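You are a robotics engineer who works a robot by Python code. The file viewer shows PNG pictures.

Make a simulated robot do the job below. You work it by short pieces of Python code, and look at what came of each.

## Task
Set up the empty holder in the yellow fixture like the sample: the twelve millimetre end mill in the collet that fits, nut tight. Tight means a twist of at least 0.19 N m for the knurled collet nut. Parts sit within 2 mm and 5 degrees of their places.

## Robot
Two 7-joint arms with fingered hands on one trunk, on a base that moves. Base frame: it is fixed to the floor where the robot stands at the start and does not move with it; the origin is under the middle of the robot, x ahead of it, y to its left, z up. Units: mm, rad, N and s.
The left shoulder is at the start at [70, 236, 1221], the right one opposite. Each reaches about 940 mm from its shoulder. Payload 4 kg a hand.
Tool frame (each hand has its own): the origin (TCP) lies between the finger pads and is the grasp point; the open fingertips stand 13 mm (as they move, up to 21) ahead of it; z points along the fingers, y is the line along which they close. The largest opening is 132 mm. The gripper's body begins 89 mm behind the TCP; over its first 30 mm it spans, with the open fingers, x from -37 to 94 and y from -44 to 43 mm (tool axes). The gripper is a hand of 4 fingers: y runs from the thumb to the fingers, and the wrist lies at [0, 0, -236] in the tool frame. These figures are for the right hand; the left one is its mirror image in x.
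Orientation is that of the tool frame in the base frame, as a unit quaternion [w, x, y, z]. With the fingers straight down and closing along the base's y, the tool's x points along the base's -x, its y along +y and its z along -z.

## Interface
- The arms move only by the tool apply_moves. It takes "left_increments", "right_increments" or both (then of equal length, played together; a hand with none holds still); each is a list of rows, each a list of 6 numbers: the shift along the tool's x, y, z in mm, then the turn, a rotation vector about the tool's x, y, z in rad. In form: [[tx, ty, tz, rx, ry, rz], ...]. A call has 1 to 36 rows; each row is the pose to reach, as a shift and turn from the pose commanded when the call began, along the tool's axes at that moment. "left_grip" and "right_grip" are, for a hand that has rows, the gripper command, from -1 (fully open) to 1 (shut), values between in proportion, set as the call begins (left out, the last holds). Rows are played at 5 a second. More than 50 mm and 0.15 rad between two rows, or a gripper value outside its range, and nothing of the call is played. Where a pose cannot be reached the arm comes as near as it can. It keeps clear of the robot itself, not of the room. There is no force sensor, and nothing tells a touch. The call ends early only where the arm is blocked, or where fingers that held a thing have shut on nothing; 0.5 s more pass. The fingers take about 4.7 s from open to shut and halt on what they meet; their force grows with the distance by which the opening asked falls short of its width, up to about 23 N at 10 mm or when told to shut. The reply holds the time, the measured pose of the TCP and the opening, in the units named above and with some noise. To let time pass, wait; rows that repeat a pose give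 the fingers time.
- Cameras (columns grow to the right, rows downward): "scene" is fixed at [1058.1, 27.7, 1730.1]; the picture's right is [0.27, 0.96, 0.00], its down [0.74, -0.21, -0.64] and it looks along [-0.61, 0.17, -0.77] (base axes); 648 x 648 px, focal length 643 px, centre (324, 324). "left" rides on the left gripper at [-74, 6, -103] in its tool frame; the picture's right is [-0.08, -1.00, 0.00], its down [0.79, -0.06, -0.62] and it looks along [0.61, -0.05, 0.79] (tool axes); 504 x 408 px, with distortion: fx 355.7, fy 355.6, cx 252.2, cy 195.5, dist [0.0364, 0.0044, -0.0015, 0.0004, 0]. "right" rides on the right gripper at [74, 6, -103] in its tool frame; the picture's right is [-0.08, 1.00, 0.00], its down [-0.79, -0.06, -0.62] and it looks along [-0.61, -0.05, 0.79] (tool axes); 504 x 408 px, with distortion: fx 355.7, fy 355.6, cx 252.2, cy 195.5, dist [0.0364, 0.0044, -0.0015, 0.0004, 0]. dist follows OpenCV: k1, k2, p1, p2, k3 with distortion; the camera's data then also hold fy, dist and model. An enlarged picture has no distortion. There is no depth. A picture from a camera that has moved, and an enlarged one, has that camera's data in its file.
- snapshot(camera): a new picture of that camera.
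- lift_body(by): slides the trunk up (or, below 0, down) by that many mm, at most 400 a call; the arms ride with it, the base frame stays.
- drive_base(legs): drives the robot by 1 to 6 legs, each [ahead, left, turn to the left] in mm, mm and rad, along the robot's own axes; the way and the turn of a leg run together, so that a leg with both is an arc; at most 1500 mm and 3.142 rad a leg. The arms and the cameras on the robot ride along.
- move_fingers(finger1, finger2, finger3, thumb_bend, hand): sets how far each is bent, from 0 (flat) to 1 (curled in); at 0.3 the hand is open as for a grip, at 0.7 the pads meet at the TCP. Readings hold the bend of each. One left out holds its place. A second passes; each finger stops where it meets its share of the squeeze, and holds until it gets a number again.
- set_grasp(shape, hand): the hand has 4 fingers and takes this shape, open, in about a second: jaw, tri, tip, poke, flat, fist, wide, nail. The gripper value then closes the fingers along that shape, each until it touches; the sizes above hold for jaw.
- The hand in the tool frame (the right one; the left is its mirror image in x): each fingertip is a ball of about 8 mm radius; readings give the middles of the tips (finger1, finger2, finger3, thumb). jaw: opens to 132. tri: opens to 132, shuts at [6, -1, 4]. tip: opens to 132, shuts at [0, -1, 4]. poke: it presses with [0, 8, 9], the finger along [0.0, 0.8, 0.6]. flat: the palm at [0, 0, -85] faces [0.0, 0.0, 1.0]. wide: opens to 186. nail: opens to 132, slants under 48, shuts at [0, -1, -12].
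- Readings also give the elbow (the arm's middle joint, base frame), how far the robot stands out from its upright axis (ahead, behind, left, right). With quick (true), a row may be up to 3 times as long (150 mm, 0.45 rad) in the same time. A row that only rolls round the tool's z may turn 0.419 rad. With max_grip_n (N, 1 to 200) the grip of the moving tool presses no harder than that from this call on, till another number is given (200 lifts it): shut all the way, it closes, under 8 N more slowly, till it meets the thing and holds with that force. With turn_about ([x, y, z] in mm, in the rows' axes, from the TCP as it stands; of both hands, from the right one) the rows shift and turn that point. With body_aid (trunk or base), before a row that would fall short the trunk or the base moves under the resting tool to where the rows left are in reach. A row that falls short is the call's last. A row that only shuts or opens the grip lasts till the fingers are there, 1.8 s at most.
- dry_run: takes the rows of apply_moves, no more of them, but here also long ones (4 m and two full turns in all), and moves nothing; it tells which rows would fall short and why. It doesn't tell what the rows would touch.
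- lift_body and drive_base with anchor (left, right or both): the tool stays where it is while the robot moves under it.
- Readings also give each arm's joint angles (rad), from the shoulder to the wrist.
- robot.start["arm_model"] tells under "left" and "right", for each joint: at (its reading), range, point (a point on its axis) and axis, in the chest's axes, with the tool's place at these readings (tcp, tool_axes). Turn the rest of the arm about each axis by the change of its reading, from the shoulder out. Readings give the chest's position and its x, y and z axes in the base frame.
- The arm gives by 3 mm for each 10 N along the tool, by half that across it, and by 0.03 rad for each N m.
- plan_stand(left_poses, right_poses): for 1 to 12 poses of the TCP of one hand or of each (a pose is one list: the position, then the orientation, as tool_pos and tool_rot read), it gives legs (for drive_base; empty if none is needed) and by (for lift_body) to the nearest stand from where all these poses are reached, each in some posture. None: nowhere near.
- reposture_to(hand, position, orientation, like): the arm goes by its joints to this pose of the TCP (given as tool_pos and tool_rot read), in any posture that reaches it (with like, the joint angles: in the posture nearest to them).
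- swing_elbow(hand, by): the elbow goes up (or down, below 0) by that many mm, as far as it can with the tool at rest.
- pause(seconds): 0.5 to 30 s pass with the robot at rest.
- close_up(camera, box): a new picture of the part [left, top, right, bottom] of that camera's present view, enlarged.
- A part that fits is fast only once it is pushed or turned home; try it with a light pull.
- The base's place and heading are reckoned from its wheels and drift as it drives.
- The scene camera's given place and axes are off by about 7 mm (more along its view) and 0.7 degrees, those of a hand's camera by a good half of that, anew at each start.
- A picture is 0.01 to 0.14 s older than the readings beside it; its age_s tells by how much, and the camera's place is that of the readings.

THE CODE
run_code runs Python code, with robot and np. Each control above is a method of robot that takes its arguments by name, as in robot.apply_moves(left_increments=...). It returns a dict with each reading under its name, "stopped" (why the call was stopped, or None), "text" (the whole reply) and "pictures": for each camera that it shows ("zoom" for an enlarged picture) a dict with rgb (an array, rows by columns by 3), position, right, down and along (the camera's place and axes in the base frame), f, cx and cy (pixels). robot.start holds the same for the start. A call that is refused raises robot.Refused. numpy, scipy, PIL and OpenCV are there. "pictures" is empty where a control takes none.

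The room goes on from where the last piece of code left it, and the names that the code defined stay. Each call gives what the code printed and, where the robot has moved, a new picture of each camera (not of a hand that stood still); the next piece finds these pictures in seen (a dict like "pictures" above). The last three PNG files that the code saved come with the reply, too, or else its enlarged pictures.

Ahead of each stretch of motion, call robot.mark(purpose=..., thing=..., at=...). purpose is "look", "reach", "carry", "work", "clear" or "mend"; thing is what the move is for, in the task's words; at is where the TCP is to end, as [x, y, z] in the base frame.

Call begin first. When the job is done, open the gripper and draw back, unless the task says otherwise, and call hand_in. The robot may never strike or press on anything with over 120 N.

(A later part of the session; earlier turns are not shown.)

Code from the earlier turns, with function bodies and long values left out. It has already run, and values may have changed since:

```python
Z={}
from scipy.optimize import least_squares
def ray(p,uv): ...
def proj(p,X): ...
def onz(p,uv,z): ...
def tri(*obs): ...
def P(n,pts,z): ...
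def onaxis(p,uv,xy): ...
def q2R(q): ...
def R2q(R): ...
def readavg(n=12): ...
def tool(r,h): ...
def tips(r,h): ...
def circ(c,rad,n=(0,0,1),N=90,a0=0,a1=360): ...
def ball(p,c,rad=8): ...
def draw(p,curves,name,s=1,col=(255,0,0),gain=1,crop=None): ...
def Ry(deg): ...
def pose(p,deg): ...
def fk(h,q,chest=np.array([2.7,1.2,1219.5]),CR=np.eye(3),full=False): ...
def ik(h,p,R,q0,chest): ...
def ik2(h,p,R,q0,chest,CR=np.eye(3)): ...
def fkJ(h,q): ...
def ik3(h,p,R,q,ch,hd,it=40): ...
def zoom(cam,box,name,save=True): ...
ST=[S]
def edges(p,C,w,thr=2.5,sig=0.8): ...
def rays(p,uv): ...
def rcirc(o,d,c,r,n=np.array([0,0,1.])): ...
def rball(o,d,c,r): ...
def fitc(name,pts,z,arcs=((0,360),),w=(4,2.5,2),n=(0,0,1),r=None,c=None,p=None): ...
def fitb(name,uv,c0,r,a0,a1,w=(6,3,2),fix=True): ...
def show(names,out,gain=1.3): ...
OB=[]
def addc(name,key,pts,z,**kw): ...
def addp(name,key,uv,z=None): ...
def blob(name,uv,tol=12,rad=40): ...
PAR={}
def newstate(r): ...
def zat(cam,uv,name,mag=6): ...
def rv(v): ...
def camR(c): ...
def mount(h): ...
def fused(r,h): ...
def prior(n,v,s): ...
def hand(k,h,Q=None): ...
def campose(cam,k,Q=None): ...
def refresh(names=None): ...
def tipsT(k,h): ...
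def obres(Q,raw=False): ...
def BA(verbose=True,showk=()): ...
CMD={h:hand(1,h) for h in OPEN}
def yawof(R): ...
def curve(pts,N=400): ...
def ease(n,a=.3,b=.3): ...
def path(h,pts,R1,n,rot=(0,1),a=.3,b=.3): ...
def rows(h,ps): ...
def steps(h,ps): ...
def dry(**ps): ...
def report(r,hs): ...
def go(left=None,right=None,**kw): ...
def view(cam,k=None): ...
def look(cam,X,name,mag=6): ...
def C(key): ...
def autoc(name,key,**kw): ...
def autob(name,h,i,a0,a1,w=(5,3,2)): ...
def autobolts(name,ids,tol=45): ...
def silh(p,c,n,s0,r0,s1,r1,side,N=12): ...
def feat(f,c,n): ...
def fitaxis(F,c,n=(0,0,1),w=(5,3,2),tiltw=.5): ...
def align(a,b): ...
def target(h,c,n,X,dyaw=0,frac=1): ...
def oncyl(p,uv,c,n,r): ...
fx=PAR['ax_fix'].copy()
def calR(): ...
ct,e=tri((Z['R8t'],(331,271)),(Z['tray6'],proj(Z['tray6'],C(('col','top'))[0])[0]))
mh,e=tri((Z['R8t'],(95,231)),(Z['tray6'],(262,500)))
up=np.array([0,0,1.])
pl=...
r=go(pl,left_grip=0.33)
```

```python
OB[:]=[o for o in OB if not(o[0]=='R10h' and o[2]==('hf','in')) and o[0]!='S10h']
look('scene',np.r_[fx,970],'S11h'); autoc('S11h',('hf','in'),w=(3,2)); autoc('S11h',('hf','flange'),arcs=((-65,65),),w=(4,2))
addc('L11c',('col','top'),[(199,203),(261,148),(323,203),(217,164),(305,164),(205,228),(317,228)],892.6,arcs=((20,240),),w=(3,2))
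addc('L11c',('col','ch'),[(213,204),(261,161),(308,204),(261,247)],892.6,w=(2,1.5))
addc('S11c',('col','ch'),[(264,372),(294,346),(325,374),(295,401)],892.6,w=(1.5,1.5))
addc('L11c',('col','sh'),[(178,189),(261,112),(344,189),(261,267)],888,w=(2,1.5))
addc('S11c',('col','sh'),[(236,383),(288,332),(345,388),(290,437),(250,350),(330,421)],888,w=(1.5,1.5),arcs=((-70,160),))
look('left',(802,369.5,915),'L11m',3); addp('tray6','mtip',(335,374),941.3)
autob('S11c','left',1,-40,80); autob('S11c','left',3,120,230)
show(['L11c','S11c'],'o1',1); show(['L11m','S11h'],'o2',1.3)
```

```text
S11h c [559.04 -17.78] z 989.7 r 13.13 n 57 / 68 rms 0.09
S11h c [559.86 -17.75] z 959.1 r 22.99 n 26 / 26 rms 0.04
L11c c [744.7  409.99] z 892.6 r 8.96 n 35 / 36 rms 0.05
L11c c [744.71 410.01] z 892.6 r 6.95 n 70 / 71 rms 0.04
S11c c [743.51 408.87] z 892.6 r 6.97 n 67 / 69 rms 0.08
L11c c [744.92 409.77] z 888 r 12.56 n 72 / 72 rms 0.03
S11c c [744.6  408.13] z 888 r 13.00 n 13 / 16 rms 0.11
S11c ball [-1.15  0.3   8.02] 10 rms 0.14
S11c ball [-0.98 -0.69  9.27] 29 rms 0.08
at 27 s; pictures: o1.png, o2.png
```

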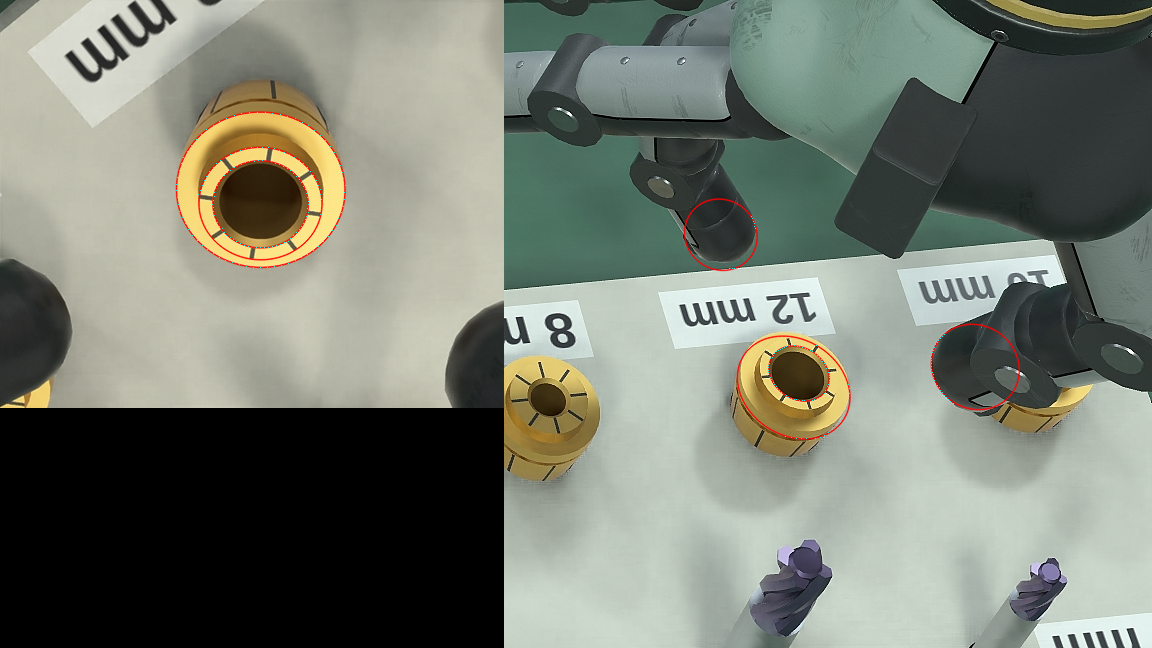

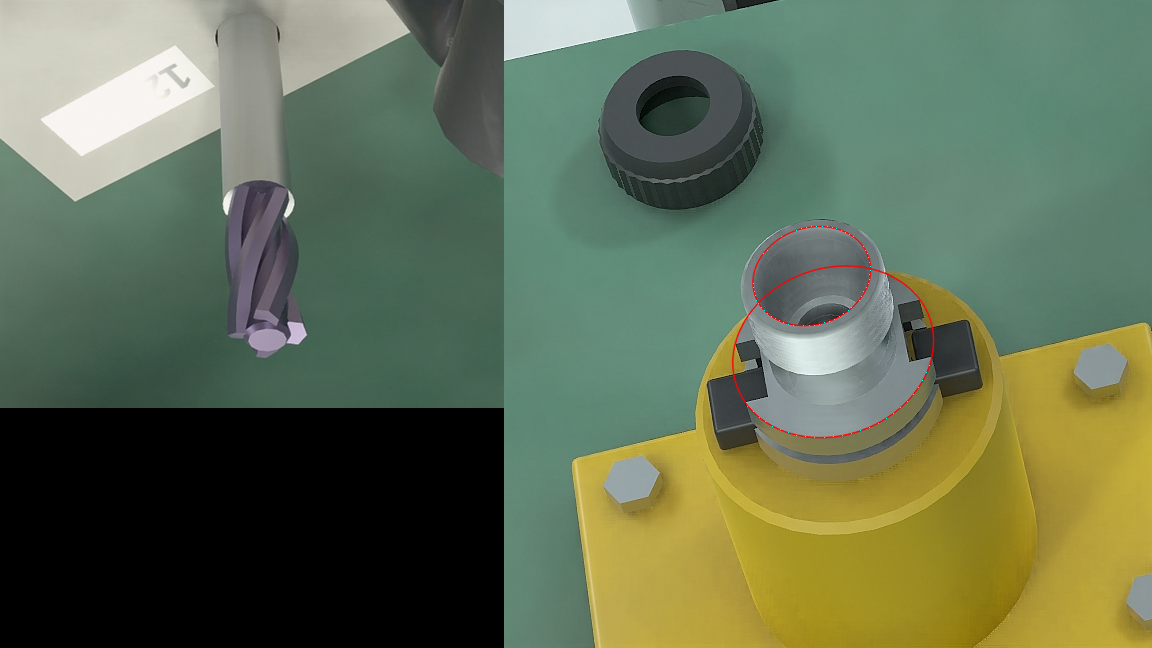

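```python
OB[:]=[o for o in OB if not(o[0]=='S11c' and o[2] in(('col','sh'),('left',1)))]
p,R=hand(11,'left'); OB.append(('S11c','ball',('left',1),fitb('S11c',(216,227),p+R@tipsT(11,'left')[1],8,-40,80,(2,1.5))))
addp('L11m','mtip',(267,339)); addp('L11m','msh',(258.5,202),915.6); addp('tray6','msh',(307,422)); addp('L11m','mhole',(248,37),871.4); addp('tray6','mhole',(262,500)); addp('R8t','mhole',(95,231))
zoom('left',[130,90,378,291],'L11t',False); refresh(['L11t']); autob('L11t','left',1,-70,20); autob('L11t','left',3,150,260)
BA(False,('hf','col','p_m','h_11','scene','rb')); print(PAR['left'],PAR['right'])
def tipfit(name,h,i,a0,a1,w=(6,3,2)):
    "fingertip middle in the tool frame from the hand camera, on its known plane x"
    k=Z[name]['k']; p,R=hand(k,h); t=tipsT(k,h)[i]; rb=PAR['rb'][int(i==3)]; e=fitb(name,proj(Z[name],p+R@t)[0],p+R@t,rb,a0,a1,w); d=rays(Z[name],e)
    return least_squares(lambda x:rball(Z[name]['position'],d,p+R@np.r_[t[0],x],rb),t[1:]).x
print(tipfit('L11t','left',1,-70,20),tipfit('L11t','left',3,150,260))
p,R=hand(11,'left'); print(p,p-CMD['left'][0],R.T@(C(('col','top'))[0]-p))
```

```text
S11c ball [-0.32 -0.07  8.  ] 30 rms 0.08
L11t ball [-0.21 -0.04  8.02] 30 rms 0.06
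L11t ball [ 0.35 -0.43  9.27] 30 rms 0.07
chi2 149.8
scene [ 0.17  4.85  1.24  4.88 -5.54  2.98] +- [0.8  0.88 0.73 0.77 1.02 0.7 ]
rb [7.97 9.23] +- [0.07 0.09]
ax_col [744.06 409.5 ] +- [0.27 0.3 ]
c_col_top [892.3    8.99] +- [0.46 0.06]
ax_hf [559.66 -17.82] +- [0.2 0.2]
c_hf_in [990.56  13.11] +- [0.28 0.05]
c_hf_flange [958.5   23.03] +- [0.28 0.08]
h_11_left [-0.72 -0.38  0.19  0.09 -0.1   0.07] +- [0.3  0.32 0.38 1.16 1.16 1.06]
c_col_ch [892.38   6.98] +- [0.45 0.04]
c_col_sh [888.37  12.55] +- [0.48 0.07]
p_mtip [802.17 369.6  940.86] +- [0.3  0.34 0.43]
p_msh [802.03 369.88 914.53] +- [0.3  0.33 0.44]
p_mhole [802.48 369.66 871.02] +- [0.3  0.33 0.48]
bad []
[  3.88  -2.01   3.14  -2.57  -3.52 -12.39] [-0.3   1.07 -1.7  -1.86 -8.7   0.58]
L11t ball [-0.24 -0.08  7.97] 30 rms 0.05
L11t ball [ 0.28 -0.44  9.23] 30 rms 0.06
[29.36  5.01] [-32.18   3.54]
[743.36 409.44 935.64] [-0.17  0.01  0.64] [ 0.52 -0.42 43.34]
at 27 s; pictures: 120_zoom.png
```

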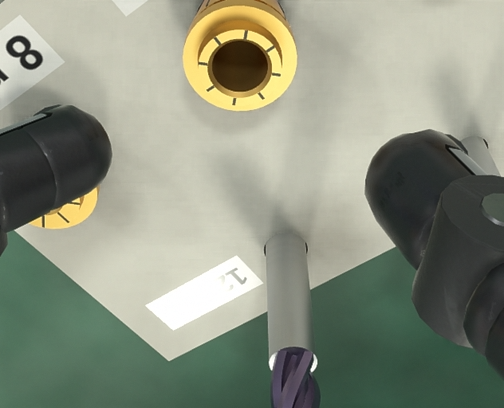

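```python
ct=C(('col','top'))[0]; R1=Ry(130); p1=ct+[0,0,-6.3]-R1@[0,-.66,4.25]-[-.17,0,.64]
r=go(path('left',[p1],R1,5,b=.5),left_grip=0.47)
k=len(ST)-1; look('left',ct,'L12c',2.2); autoc('L12c',('col','sh'),w=(8,3,2)); c,_=autoc('L12c',('col','sh'),w=(8,3,2)); addc('L12c',('col','ch'),None,ct[2],c=c,r=7,w=(3,2)); BA(False,('col',))
p,R=hand(k,'left'); print('collet top in tool',R.T@(C(('col','top'))[0]-p),tipfit('L12c','left',1,-70,20),tipfit('L12c','left',3,150,260)); show(['L12c'],'o1',1)
```

```text
state 12 t 27.8 stopped None ["left joints allow a turn about the tool's z of: [3.142, -3.491]"]
left at [743.69 409.73 891.27] yaw 129.87 z [   1.      4.97 -999.99] | err [-0.03  0.65  1.67] mrad [ 4.97 -1.   -2.25] 
  open 36.5 [0.04, 0.6, 0.0, 0.59] [[-22.8, 98.5, -8.6], [-0.3, 24.8, 4.5], [23.8, 103.1, -11.8], [0.4, -27.4, 2.8]] 
  q [-0.602, 2.014, 0.059, 1.496, -1.004, 0.396, -0.347] chest [130.4, -34.1, 1221.5]
L12c c [744.54 410.15] z 888.4 r 12.60 n 71 / 71 rms 0.03
L12c c [744.54 410.15] z 888.4 r 12.60 n 71 / 71 rms 0.03
L12c c [744.6  410.09] z 892.3 r 6.97 n 69 / 70 rms 0.05
chi2 153.4
ax_col [744.16 409.68] +- [0.24 0.25]
c_col_top [892.26   8.99] +- [0.39 0.06]
c_col_ch [892.35   6.97] +- [0.37 0.04]
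c_col_sh [888.31  12.58] +- [0.39 0.06]
bad []
L12c ball [-0.03 -0.11  7.96] 30 rms 0.06
L12c ball [ 0.07 -0.3   9.24] 30 rms 0.05
collet top in tool [ 0.21 -0.89 -1.05] [24.86  4.71] [-27.52   3.36]
at 28 s; pictures: scene, left, o1.png
```

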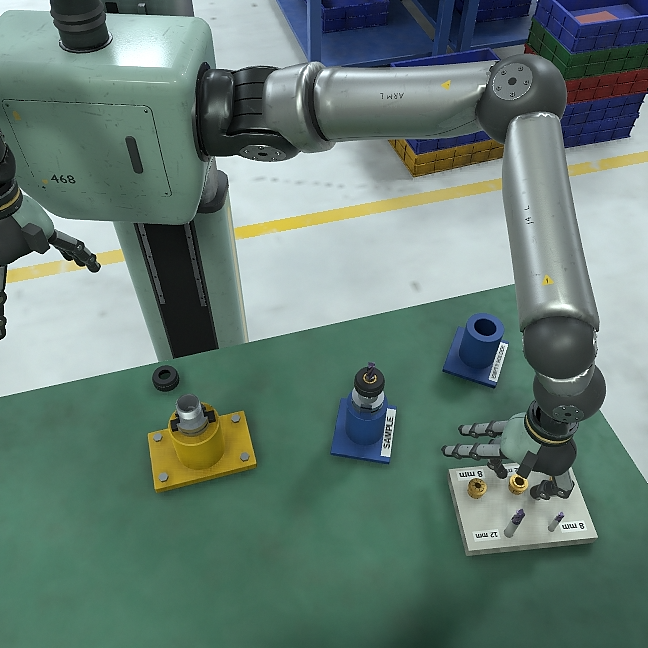

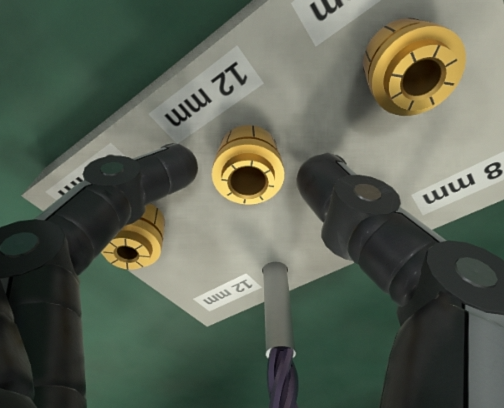

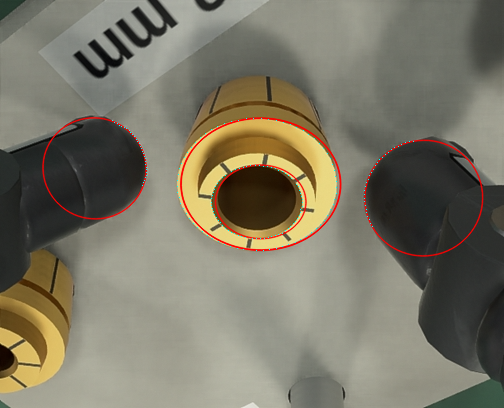

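```python
r=go(path('left',[CMD['left'][0]+[0,0,-2.3]],None,1))
r=go([CMD['left']],left_grip=1,max_grip_n=6)
k=len(ST)-1; look('left',ct,'L14c',2.2); look('scene',ct+[0,0,10],'S14c')
print(tipfit('L14c','left',1,-70,-10),tipfit('L14c','left',3,200,260)); show(['L14c','S14c'],'o1',1)
```

```text
state 13 t 28.3 stopped None ["left joints allow a turn about the tool's z of: [3.142, -3.491]"]
left at [744.   408.69 887.9 ] yaw 129.87 z [   1.16    4.53 -999.99] | err [ 0.28 -0.39  0.59] mrad [ 4.53 -1.16 -2.33] 
  open 36.5 [0.04, 0.6, 0.0, 0.59] [[-22.8, 98.5, -8.6], [-0.3, 24.8, 4.5], [23.8, 103.1, -11.8], [0.4, -27.4, 2.8]] 
  q [-0.611, 2.014, 0.063, 1.496, -0.998, 0.394, -0.346] chest [130.4, -34.2, 1221.5]
state 14 t 29.8 stopped None ["left joints allow a turn about the tool's z of: [3.142, -3.491]"]
left at [743.96 408.84 887.8 ] yaw 129.86 z [   1.28    4.54 -999.99] | err [ 0.24 -0.24  0.5 ] mrad [ 4.54 -1.27 -2.37] 
  open 22.1 [0.11, 0.65, 0.12, 0.63] [[-22.1, 92.4, -4.0], [-0.3, 17.4, 5.6], [23.1, 90.7, -2.3], [0.2, -20.2, 2.8]] 
  q [-0.611, 2.014, 0.061, 1.496, -0.998, 0.394, -0.346] chest [130.4, -34.1, 1221.5]
L14c ball [0.3  0.65 7.96] 21 rms 0.06
L14c ball [-0.39  0.05  9.24] 22 rms 0.09
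[16.99  4.4 ] [-19.79   2.65]
at 30 s; pictures: scene, left, o1.png
```

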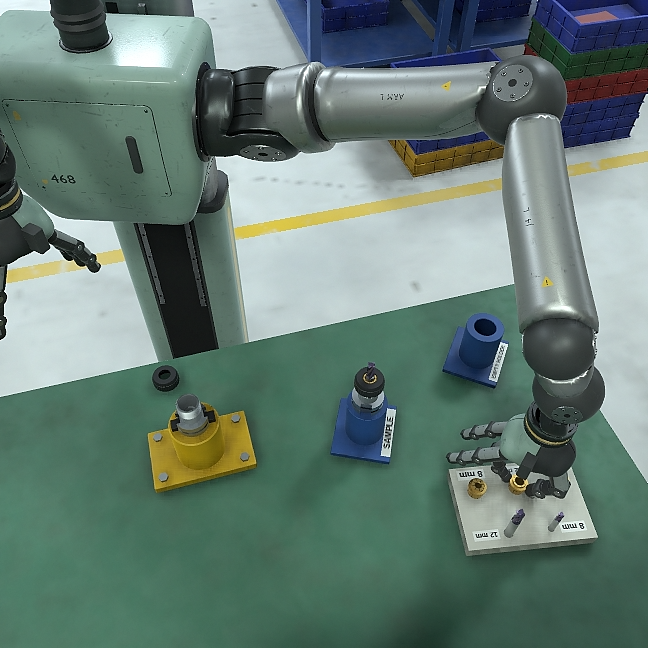

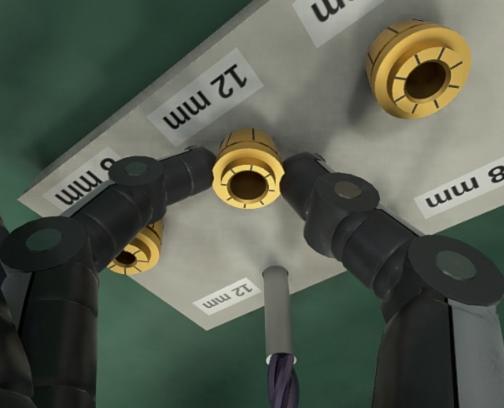

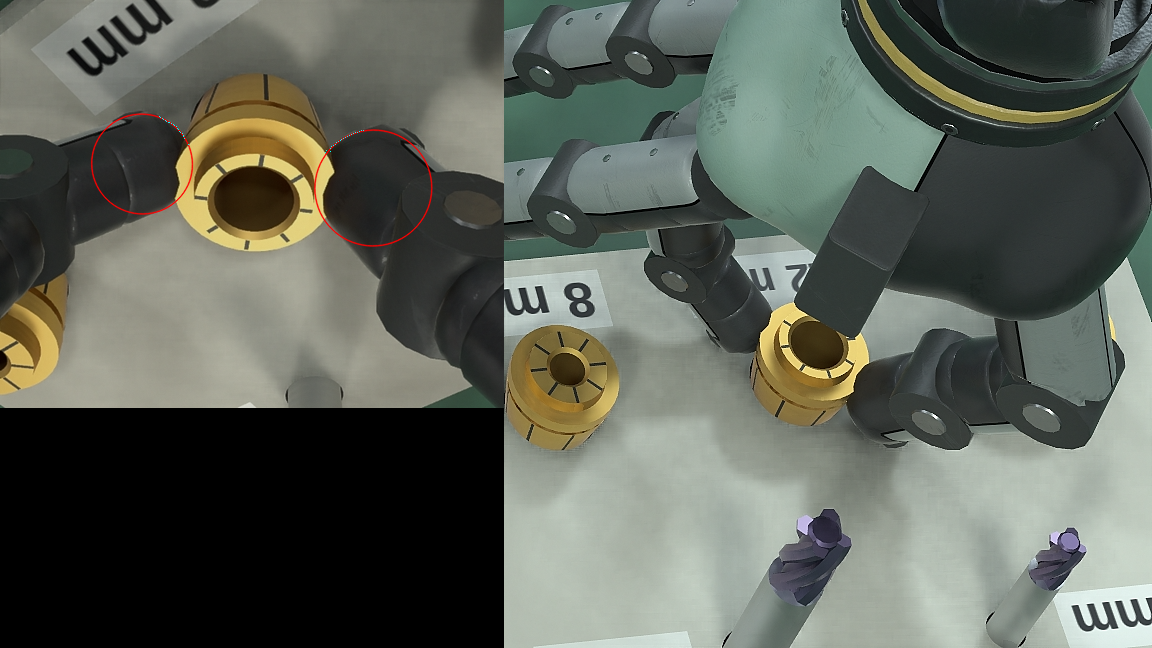

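```python
hf=C(('hf','in'))[0]; p0=CMD['left'][0]; p2,R2=target('left',ct,up,hf+[0,0,44],50)
pl=path('left',[p0+[0,0,40],p0+[0,0,120],(745,280,1060),(690,90,1070),p2+[8,2,35],p2],R2,22,rot=(.2,.9))
d=robot.dry_run(left_increments=rows('left',pl+[(p2-[0,0,35],R2)]))['text']; print(steps('left',pl),d)
if d.startswith('every row'):
    robot.mark(purpose='carry',thing='12 mm collet',at=[559.7,-17.8,997])
    r=go(pl); k=len(ST)-1
    look('left',hf+[0,0,35],'L15c',2.2); look('scene',hf+[0,0,20],'S15c'); look('right',hf+[0,0,18],'R15c',4.5); show(['L15c','S15c','R15c'],'o1',1.1)
```

```text
(np.float64(37.35854522187306), 0.07485664808651878) every row is in reach
left fingertips at the last pose, as now bent (base frame): [[536.0, -112.0, 999.0], [559.0, -36.0, 990.0], [582.0, -110.0, 997.0], [559.0, 1.0, 992.0]]
state 15 t 34.6 stopped None ["left joints allow a turn about the tool's z of: [4.887, -1.047]"]
left at [ 559.46  -19.57 1030.36] yaw -179.86 z [    1.02     0.29 -1000.  ] | err [-0.34 -1.25  0.81] mrad [ 0.28 -1.02  2.51] 
  open 22.1 [0.27, 0.65, 0.18, 0.63] [[-23.9, 77.8, 2.7], [-0.3, 17.4, 5.6], [24.0, 84.4, 1.8], [0.2, -20.2, 2.8]] 
  q [-0.764, 2.531, 1.051, 2.274, -1.14, 0.476, 1.929] chest [129.9, -36.6, 1222.2]
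at 35 s; pictures: scene, left, o1.png
```

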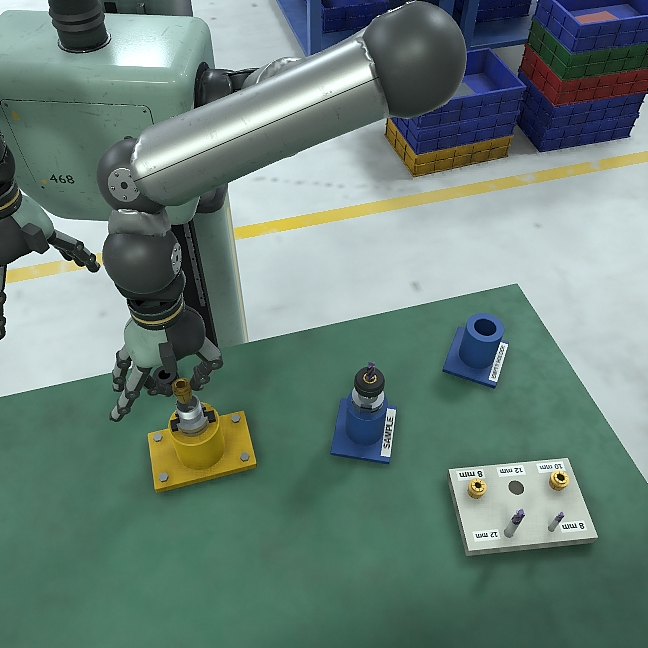

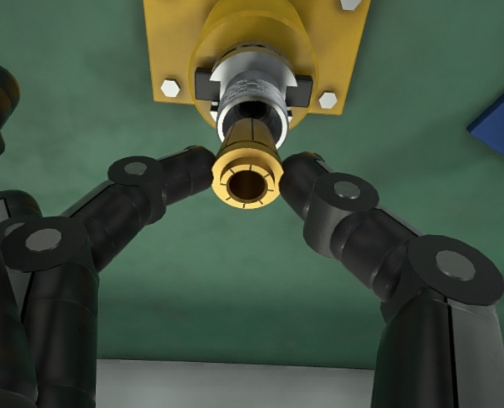

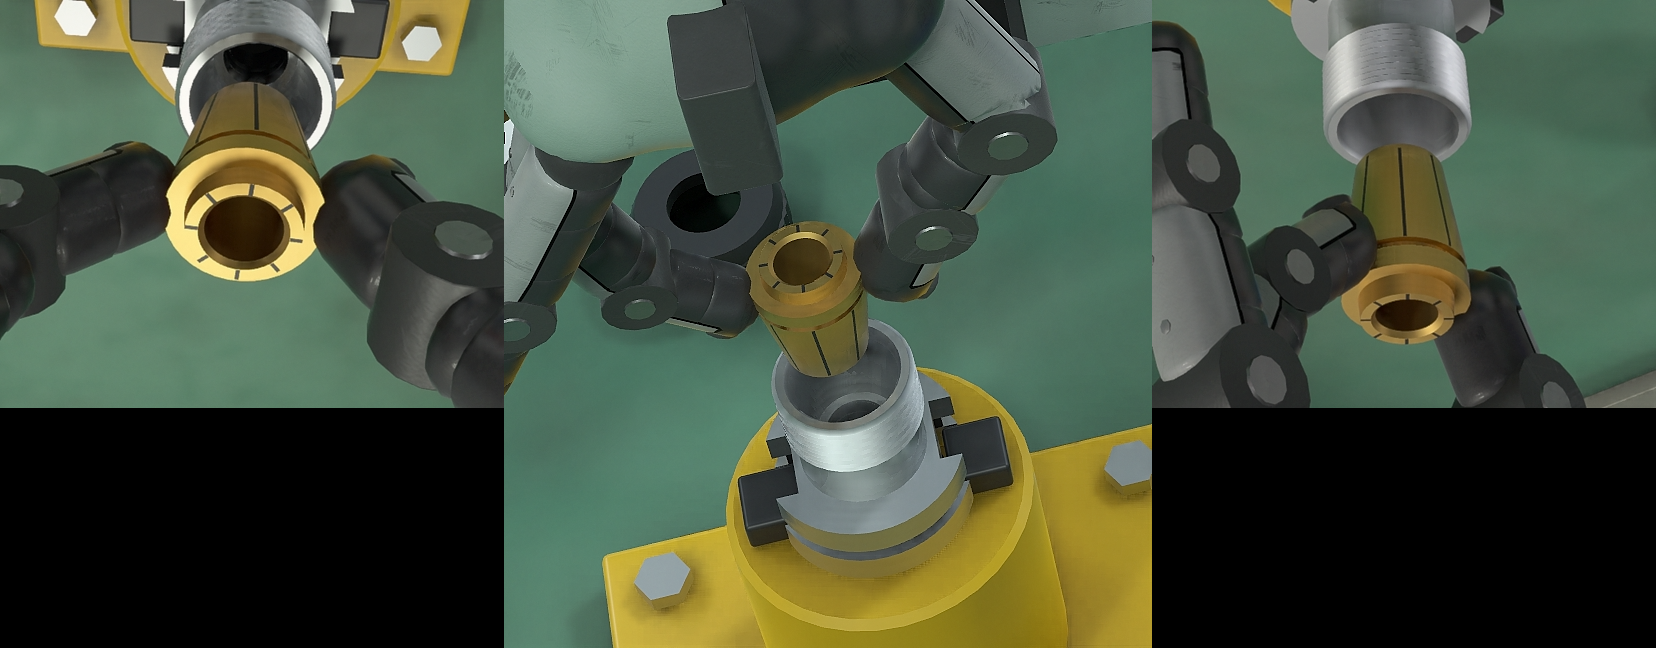

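```python
def calR(ids=(0,1,3)):
    k=len(ST)-1; a,b='R%df'%k,'R%dn'%k; look('right',(558,-16,890),a,3); look('right',C(('nut','hole'))[0],b); autobolts(a,ids,30); autoc(b,('nut','hole'),w=(8,4,2))
def calL(ids=(2,3)):
    k=len(ST)-1; a='L%df'%k; zoom('left',[130,0,380,202],a,False); refresh([a]); autobolts(a,ids,40); autoc(a,('hf','flange'),arcs=((120,240),),w=(6,3,2)); return a
calR((0,1)); a=calL(); BA(False,('hf','h_15'))
hf=C(('hf','in'))[0]
c0,e=tri((Z['L15c'],(244,230)),(Z['S15c'],(298,259)),(Z['R15c'],(254,318))); print(c0,e)
F=[(nm,'c',0,6.97,0,360) for nm in('L15c','S15c','R15c')]+[('L15c','c',-4,12.58,-70,70),('L15c','c',-4,12.58,110,250),('S15c','c',-34,9.4,-70,70),('R15c','c',-34,9.4,160,290),('L15c','c',-34,9.4,130,230)]+[(nm,'s',-18,11.65,-32,9.7,s) for s in(1,-1) for nm in('S15c','R15c')]
c,n=fitaxis(F,c0,(0,0,1),w=(6,4,2)); print('vs holder',c-hf,c-34*n-hf)
show(['L15c','S15c','R15c'],'o1',1.1); show([a,'R15f'],'o2')
```

```text
R15f [183.68  41.68] [182.26  41.67] 710
R15f [405.79 191.18] [404.6  190.87] 505
R15n c [415.28 -55.52] z 870.2 r 9.90 n 70 / 71 rms 0.03
L15f [397.8 200. ] [399.12 201.51] 817
L15f [ 78.5  175.79] [ 81.17 177.73] 861
L15f c [560.57 -17.16] z 958.5 r 23.10 n 24 / 24 rms 0.04
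chi2 160.7
ax_hf [559.83 -17.7 ] +- [0.17 0.18]
c_hf_in [990.6   13.11] +- [0.27 0.05]
c_hf_flange [958.51  23.02] +- [0.27 0.07]
h_15_left [-0.56 -0.48  0.03 -0.55  0.03 -0.2 ] +- [0.26 0.23 0.39 1.07 1.1  1.13]
h_15_right [-0.16  0.33  0.09  0.56  0.43 -0.21] +- [0.29 0.3  0.37 1.   1.01 0.95]
bad []
[ 558.36  -19.46 1034.59] [0.4, 0.21, 0.43]
axis at [ 558.35  -19.47 1035.07] tilt deg [ 0.93 -0.33] med res 0.08 inl 0.86
vs holder [-1.48 -1.77 44.46] [-2.04 -1.58 10.47]
at 35 s; pictures: o1.png, o2.png
```

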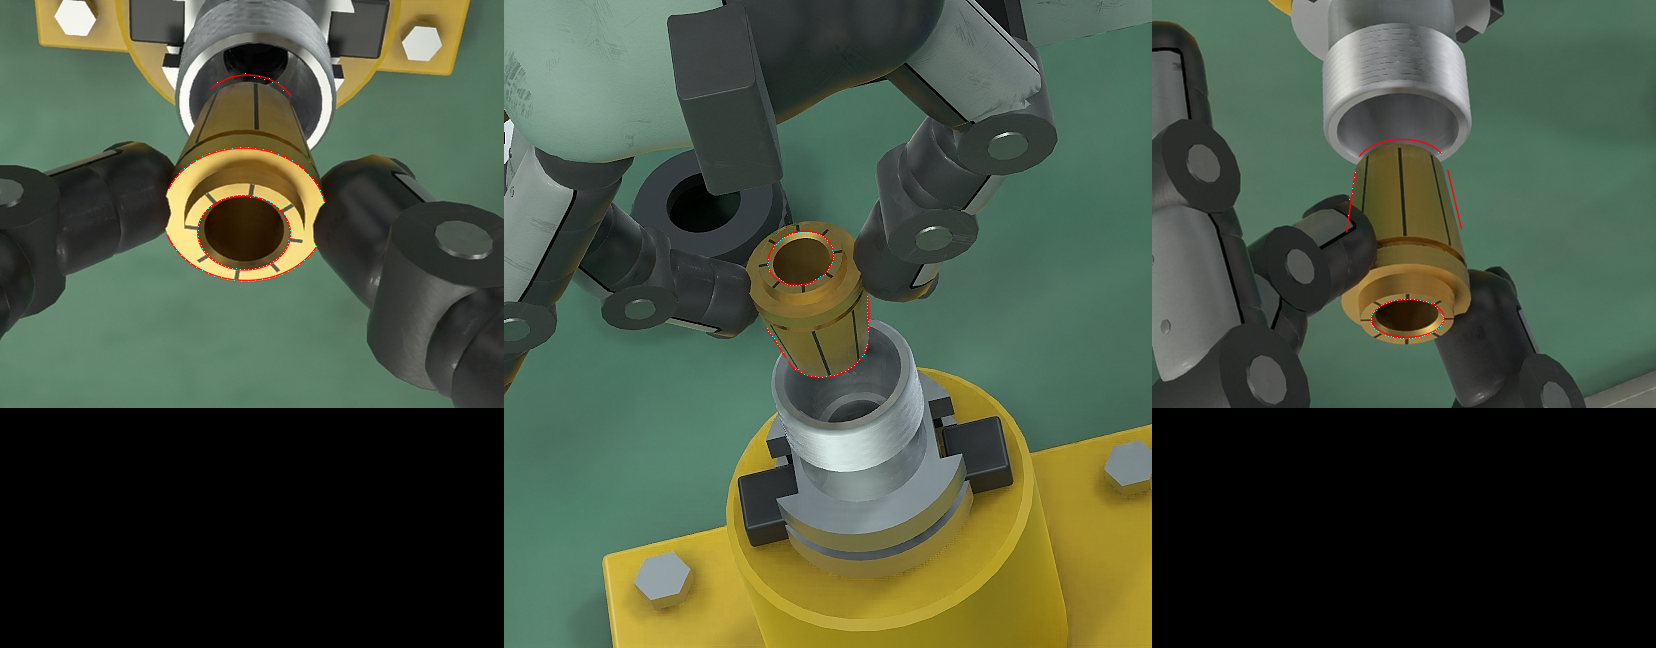

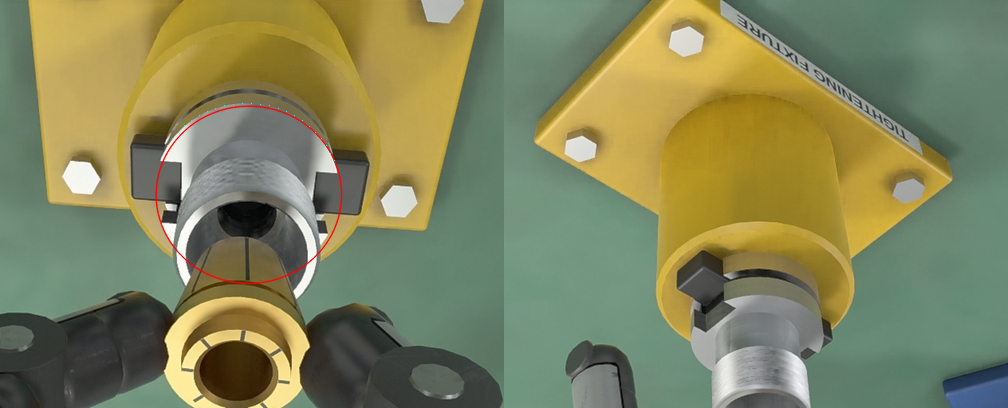

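```python
p2,R2=target('left',c,up,hf+[0,0,16])
r=go(path('left',[p2+[0,0,20],p2],R2,5,b=.5)); k=len(ST)-1
look('left',hf+[0,0,12],'L16c',2.2); look('scene',hf+[0,0,5],'S16c'); look('right',hf+[0,0,5],'R16c',5); calR((0,1)); BA(False)
F=[(nm,'c',0,6.97,0,360) for nm in('S16c','R16c')]
c,n=fitaxis(F,hf+[0,0,16],(0,0,1),w=(6,4,2),tiltw=30); print('vs holder',c-hf)
show(['L16c','S16c','R16c'],'o1',1.1)
```

```text
state 16 t 36.1 stopped None ["left joints allow a turn about the tool's z of: [4.887, -1.047]"]
left at [ 560.72  -18.2  1002.06] yaw -179.95 z [    1.05    -1.93 -1000.  ] | err [-0.56 -1.66  0.97] mrad [-1.93 -1.05  0.8 ] 
  open 22.1 [0.27, 0.65, 0.18, 0.63] [[-23.9, 77.8, 2.7], [-0.3, 17.4, 5.6], [24.0, 84.4, 1.8], [0.2, -20.2, 2.8]] 
  q [-0.815, 2.534, 1.009, 2.286, -1.107, 0.396, 1.93] chest [129.7, -36.8, 1222.2]
R16f [183.83  42.  ] [183.66  42.53] 711
R16f [406.11 191.51] [406.13 191.65] 505
R16n c [415.23 -54.85] z 870.2 r 9.91 n 70 / 71 rms 0.03
chi2 161.3
bad []
axis at [ 560.02  -17.25 1006.82] tilt deg [-0.23 -0.41] med res 0.07 inl 0.96
vs holder [ 0.19  0.45 16.21]
at 36 s; pictures: scene, left, o1.png
```

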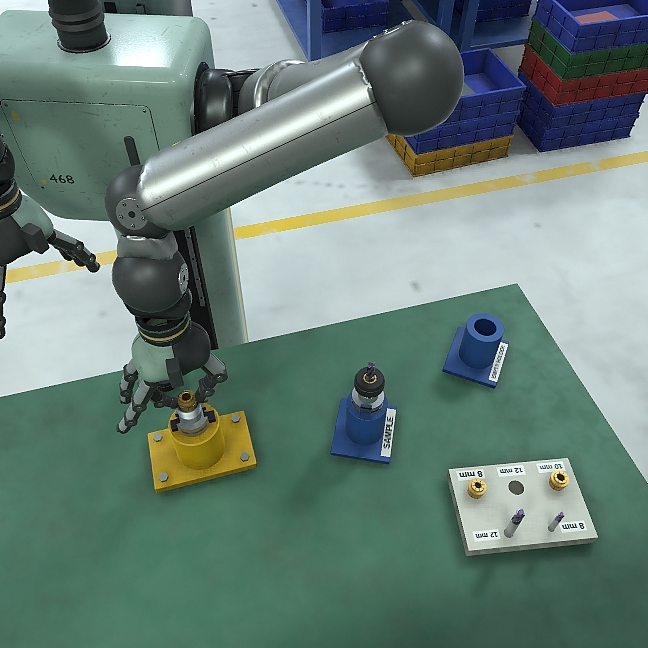

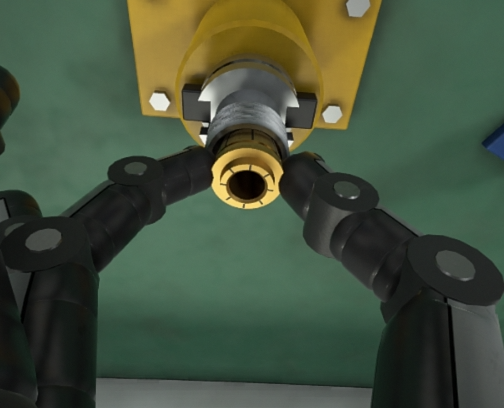

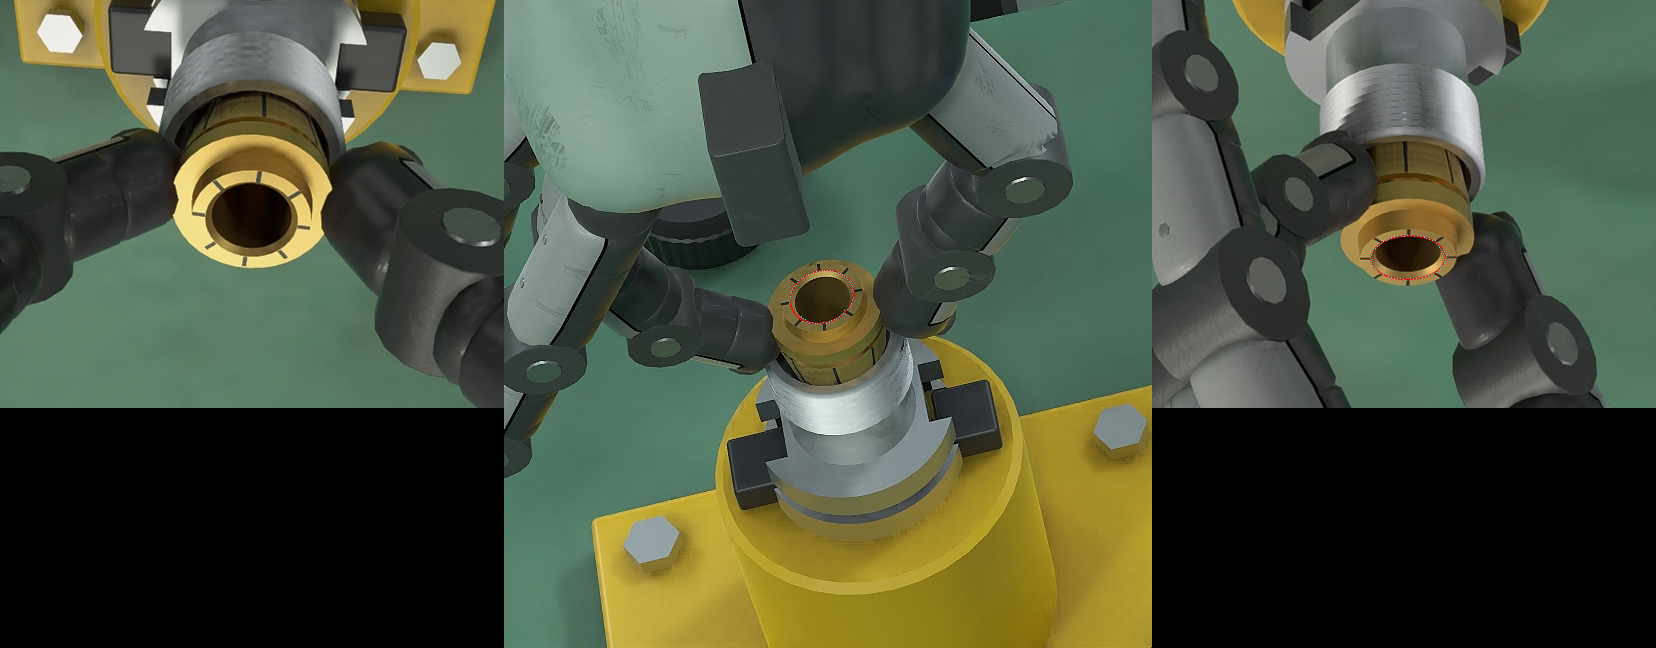

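```python
robot.mark(purpose='clear',thing='12 mm collet',at=[565,-15,1040])
r=go([CMD['left']],left_grip=0.5); k=len(ST)-1
look('left',hf+[0,0,10],'L17c',2.2); look('scene',hf+[0,0,5],'S17c'); look('right',hf+[0,0,5],'R17c',5); calR((0,1)); calL(); BA(False)
F=[(nm,'c',0,6.97,0,360) for nm in('S17c','R17c','L17c')]
c,n=fitaxis(F,hf+[0,0,10.5],(0,0,1),w=(6,4,2),tiltw=10); print('vs holder',c-hf)
show(['L17c','S17c','R17c'],'o1',1.1)
```

```text
state 17 t 37.6 stopped None ["left joints allow a turn about the tool's z of: [4.887, -1.047]"]
left at [ 560.78  -17.78 1002.27] yaw -179.95 z [    1.22    -1.79 -1000.  ] | err [-0.49 -1.24  1.18] mrad [-1.79 -1.22  0.92] 
  open 31.8 [0.08, 0.6, 0.07, 0.6] [[-23.2, 95.3, -5.0], [0.2, 23.3, 4.8], [23.4, 95.8, -6.4], [0.7, -25.9, 4.3]] 
  q [-0.815, 2.534, 1.009, 2.286, -1.108, 0.396, 1.93] chest [129.7, -36.6, 1222.2]
R17f [183.61  41.96] [183.54  42.54] 714
R17f [405.98 191.48] [406.13 191.75] 505
R17n c [415.21 -54.76] z 870.2 r 9.92 n 70 / 71 rms 0.03
L17f [408.14 228.57] [406.5  228.84] 956
L17f [ 59.22 203.18] [ 58.5  203.69] 1005
L17f c [560.06 -18.06] z 958.5 r 23.00 n 24 / 24 rms 0.02
chi2 163.3
bad []
axis at [ 559.76  -18.04 1001.6 ] tilt deg [0.09 0.15] med res 0.08 inl 0.97
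vs holder [-0.08 -0.35 11.  ]
at 38 s; pictures: scene, left, o1.png
```

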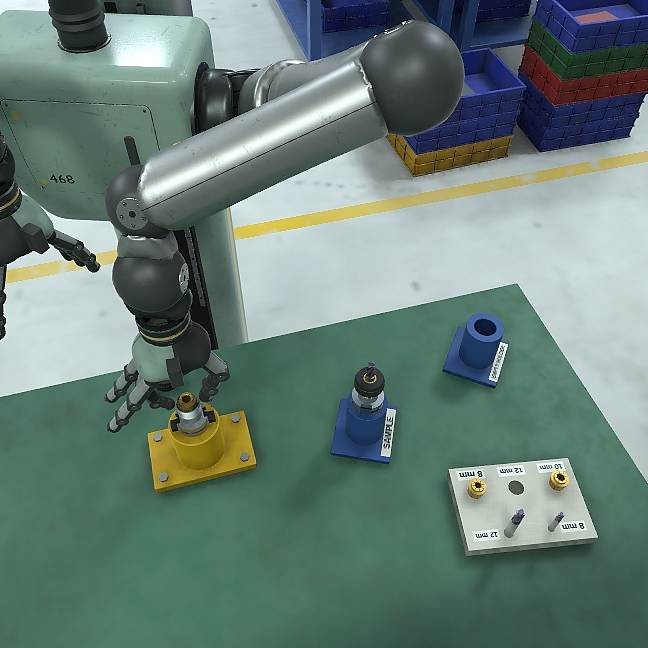

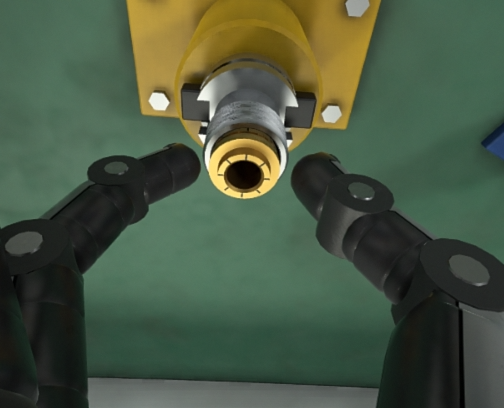

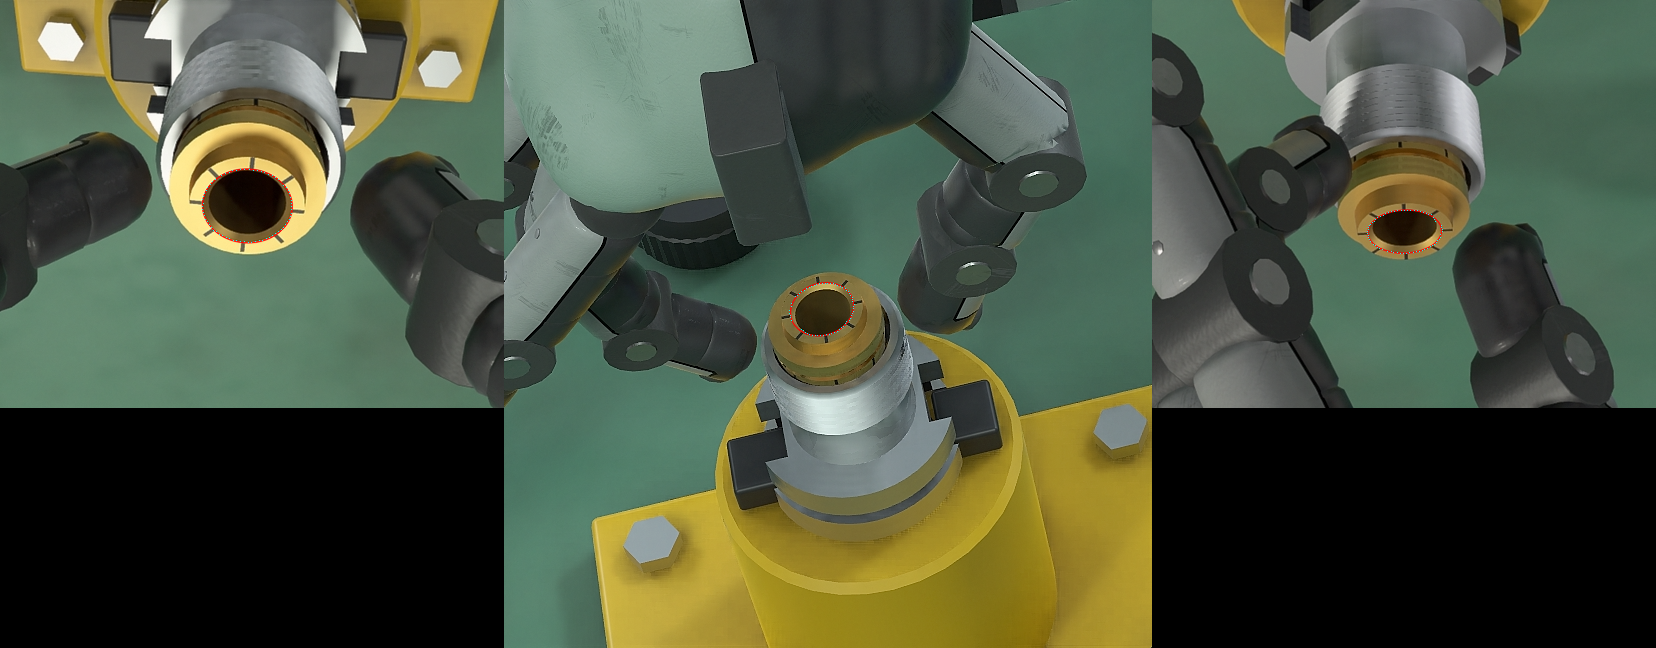

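```python
PAR['ax_cf']=c[:2].copy(); PAR['c_cf_ch']=np.array([c[2],6.97])
for nm in('S17c','R17c','L17c'): autoc(nm,('cf','ch'),w=(2,1.5))
BA(False,('cf','p_m'))
mt=PAR['p_mtip'].copy(); mg=np.r_[(PAR['p_mtip']+PAR['p_msh'])[:2]/2,mt[2]-20]; R1=rv([-.0045,.001,.002])@Ry(130)
pg=mg-R1@[0,-.6,3.8]-[.1,0,.7]; p0=CMD['left'][0]
pl=path('left',[p0+[3,0,50],(700,80,1070),(785,280,1050),pg+[0,0,85],pg+[0,0,36]],R1,19,rot=(.1,.85))
d=robot.dry_run(left_increments=rows('left',pl+[(pg,R1)]))['text']; print(steps('left',pl),d)
if d.startswith('every row'):
    robot.mark(purpose='reach',thing='12 mm end mill',at=[float(v) for v in pg])
    r=go(pl,left_grip=0.58); k=len(ST)-1
    look('left',mt-[0,0,20],'L18m',3); show(['L18m'],'o1',1.1); print([proj(Z['L18m'],PAR['p_'+q]) for q in('mtip','msh','mhole')])
```

```text
S17c c [559.84 -18.05] z 1001.6 r 6.96 n 56 / 63 rms 0.08
R17c c [559.75 -17.97] z 1001.6 r 6.99 n 64 / 67 rms 0.07
L17c c [559.7  -18.08] z 1001.6 r 6.92 n 69 / 70 rms 0.06
chi2 168.1
p_mtip [802.34 369.84 940.94] +- [0.27 0.29 0.37]
p_msh [802.2  370.12 914.58] +- [0.26 0.28 0.38]
p_mhole [802.65 369.91 871.04] +- [0.26 0.28 0.41]
ax_cf [559.77 -18.05] +- [0.18 0.17]
c_cf_ch [1001.54    6.95] +- [0.24 0.04]
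bad []
(np.float64(38.080025974751194), 0.08071304519897995) every row is in reach
left fingertips at the last pose, as now bent (base frame): [[714.0, 326.0, 931.0], [783.0, 354.0, 920.0], [742.0, 290.0, 932.0], [821.0, 386.0, 921.0]]
state 18 t 41.9 stopped None ["left joints allow a turn about the tool's z of: [3.142, -3.491]"]
left at [801.89 369.33 961.08] yaw 130.21 z [  -0.2    -6.52 -999.98] | err [ 0.18 -0.29  1.04] mrad [-2.01 -0.78  1.71] 
  open 27.8 [0.02, 0.62, 0.01, 0.61] [[-22.4, 100.9, -10.1], [0.3, 21.0, 5.0], [23.4, 103.1, -12.2], [-0.1, -23.7, 3.2]] 
  q [-0.709, 2.218, 0.173, 1.335, -1.033, 0.609, -0.305] chest [128.8, -34.9, 1219.7]
[array([[249.73, 274.77]]), array([[253.21, 181.25]]), array([[257.37,  75.91]])]
at 42 s; pictures: scene, left, o1.png
```

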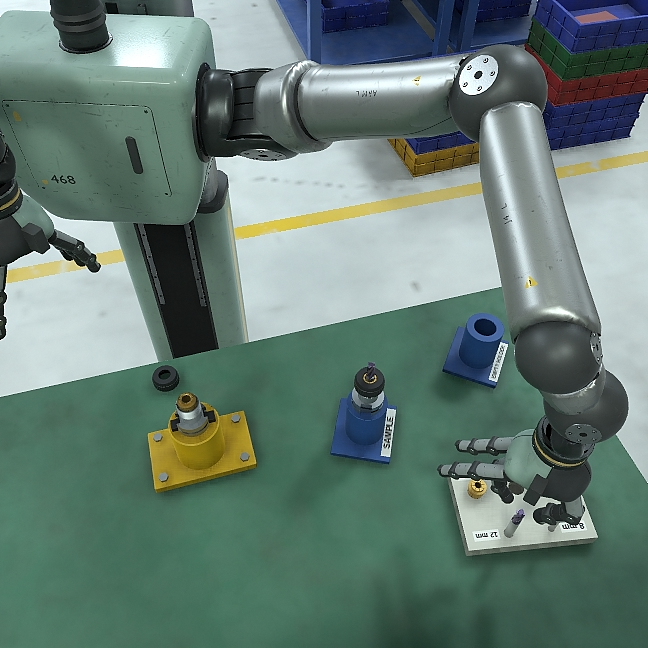

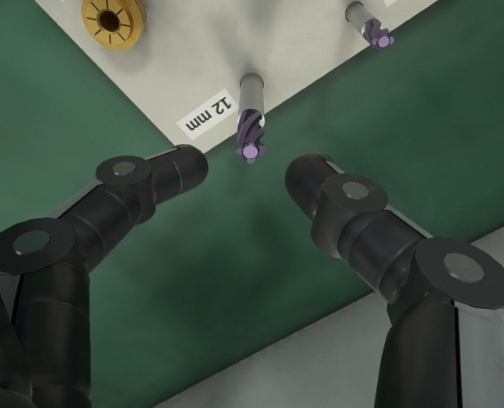

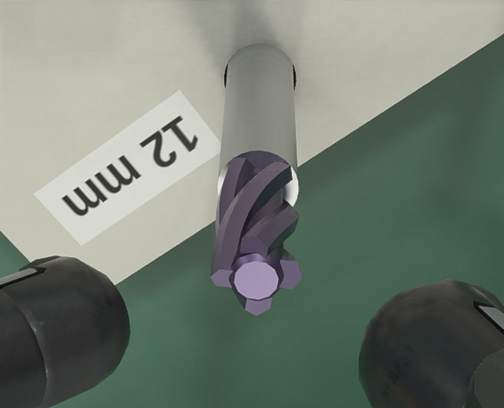

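```python
addp('L18m','mtip',(256,280)); addp('L18m','msh',(258.5,186)); addp('L18m','mhole',(260.5,77.5)); BA(False,('p_m','h_18'))
p,R=hand(18,'left'); mg=np.r_[(PAR['p_mtip']+PAR['p_msh'])[:2]/2,PAR['p_mtip'][2]-20]; d=mg-(p+R@[0,-.65,3.9]); print(d)
r=go(path('left',[CMD['left'][0]+d],rv([.005,0,0])@CMD['left'][1],4,b=.5),left_grip=0.68); k=len(ST)-1
look('left',mg,'L19m',2.6); show(['L19m'],'o1',1.1); print([proj(Z['L19m'],PAR['p_'+q]) for q in('mtip','msh','mhole')])
```

```text
chi2 175.3
p_mtip [802.58 369.84 941.12] +- [0.24 0.25 0.34]
p_msh [802.44 370.1  914.77] +- [0.23 0.25 0.36]
p_mhole [802.72 369.95 871.12] +- [0.23 0.25 0.39]
h_18_left [-0.6  -0.24 -0.31 -0.09 -0.45  0.  ] +- [0.26 0.27 0.4  1.13 1.13 1.2 ]
bad []
[  0.72   0.49 -35.75]
state 19 t 43.1 stopped None ["left joints allow a turn about the tool's z of: [3.142, -3.491]"]
left at [802.79 370.02 926.61] yaw 130.20 z [   0.54   -6.51 -999.98] | err [ 0.36 -0.08  2.32] mrad [-7.01 -1.53  1.46] 
  open 20.1 [0.03, 0.64, 0.02, 0.64] [[-22.6, 100.4, -10.2], [-0.2, 17.9, 5.2], [23.4, 100.5, -11.5], [0.2, -21.8, 3.5]] 
  q [-0.789, 2.199, 0.192, 1.33, -0.969, 0.574, -0.278] chest [129.0, -35.0, 1219.7]
[array([[247.91, 298.84]]), array([[253.33, 177.39]]), array([[259.05,  46.87]])]
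at 43 s; pictures: scene, left, o1.png
```

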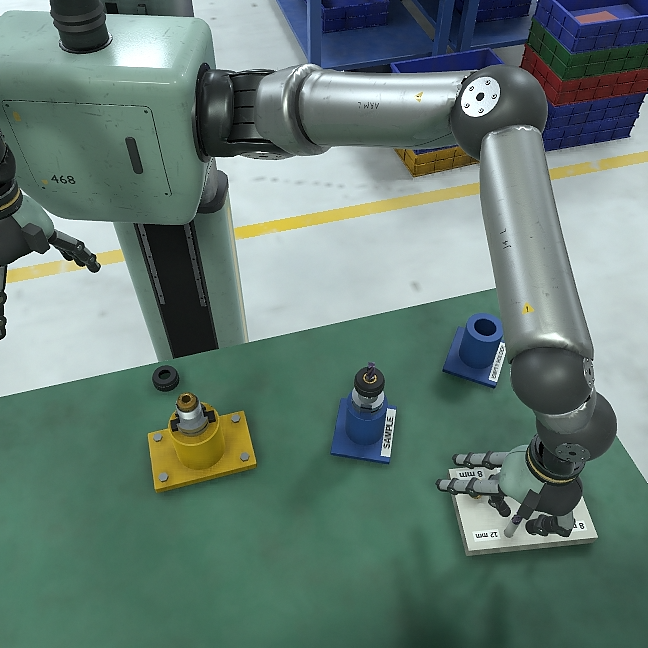

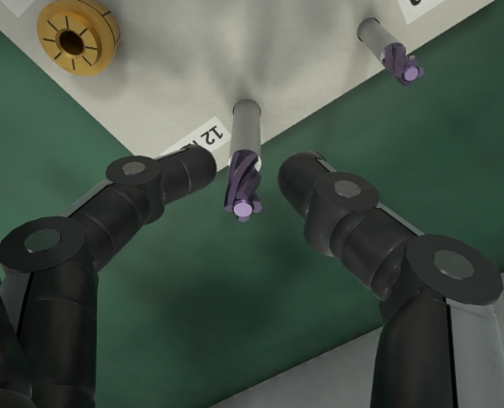

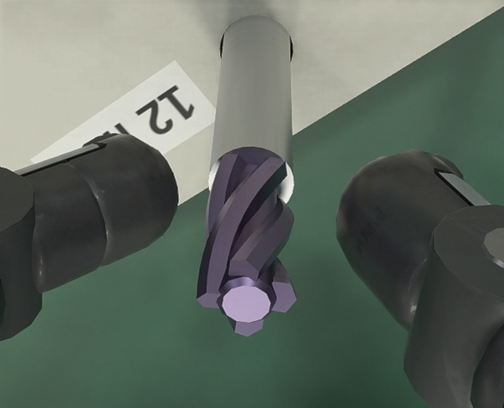

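```python
addp('L19m','mtip',(246.5,303.5)); addp('L19m','msh',(251,182)); addp('L19m','mhole',(256.5,49)); BA(False,('p_m','h_19'))
p,R=hand(19,'left'); T_=[R.T@(PAR['p_'+q]-p) for q in('mtip','msh')]; print(T_,tipfit('L19m','left',1,-70,20),tipfit('L19m','left',3,150,260))
if abs(T_[1][0])<.7 and abs(T_[1][1]+.65)<1:
    r=go([CMD['left']],left_grip=1,max_grip_n=7)
    look('left',mg,'L20m',2.6); look('scene',mg,'S20m'); show(['L20m','S20m'],'o1',1.1)
```

```text
chi2 179.7
p_mtip [802.63 369.76 941.24] +- [0.22 0.24 0.32]
p_msh [802.47 369.98 914.93] +- [0.22 0.23 0.34]
p_mhole [802.69 369.85 871.24] +- [0.22 0.23 0.38]
h_19_left [-0.03  0.34 -0.32  0.25 -0.59 -0.  ] +- [0.24 0.26 0.36 1.13 1.13 1.2 ]
bad []
L19m ball [-0.33 -0.05  7.95] 30 rms 0.06
L19m ball [-0.02 -0.68  9.22] 13 rms 0.10
[array([  0.45,   0.53, -14.94]), array([ 0.04,  0.43, 11.37])] [18.23  5.25] [-21.86   4.81]
at 43 s; pictures: none, as the robot has not moved
```

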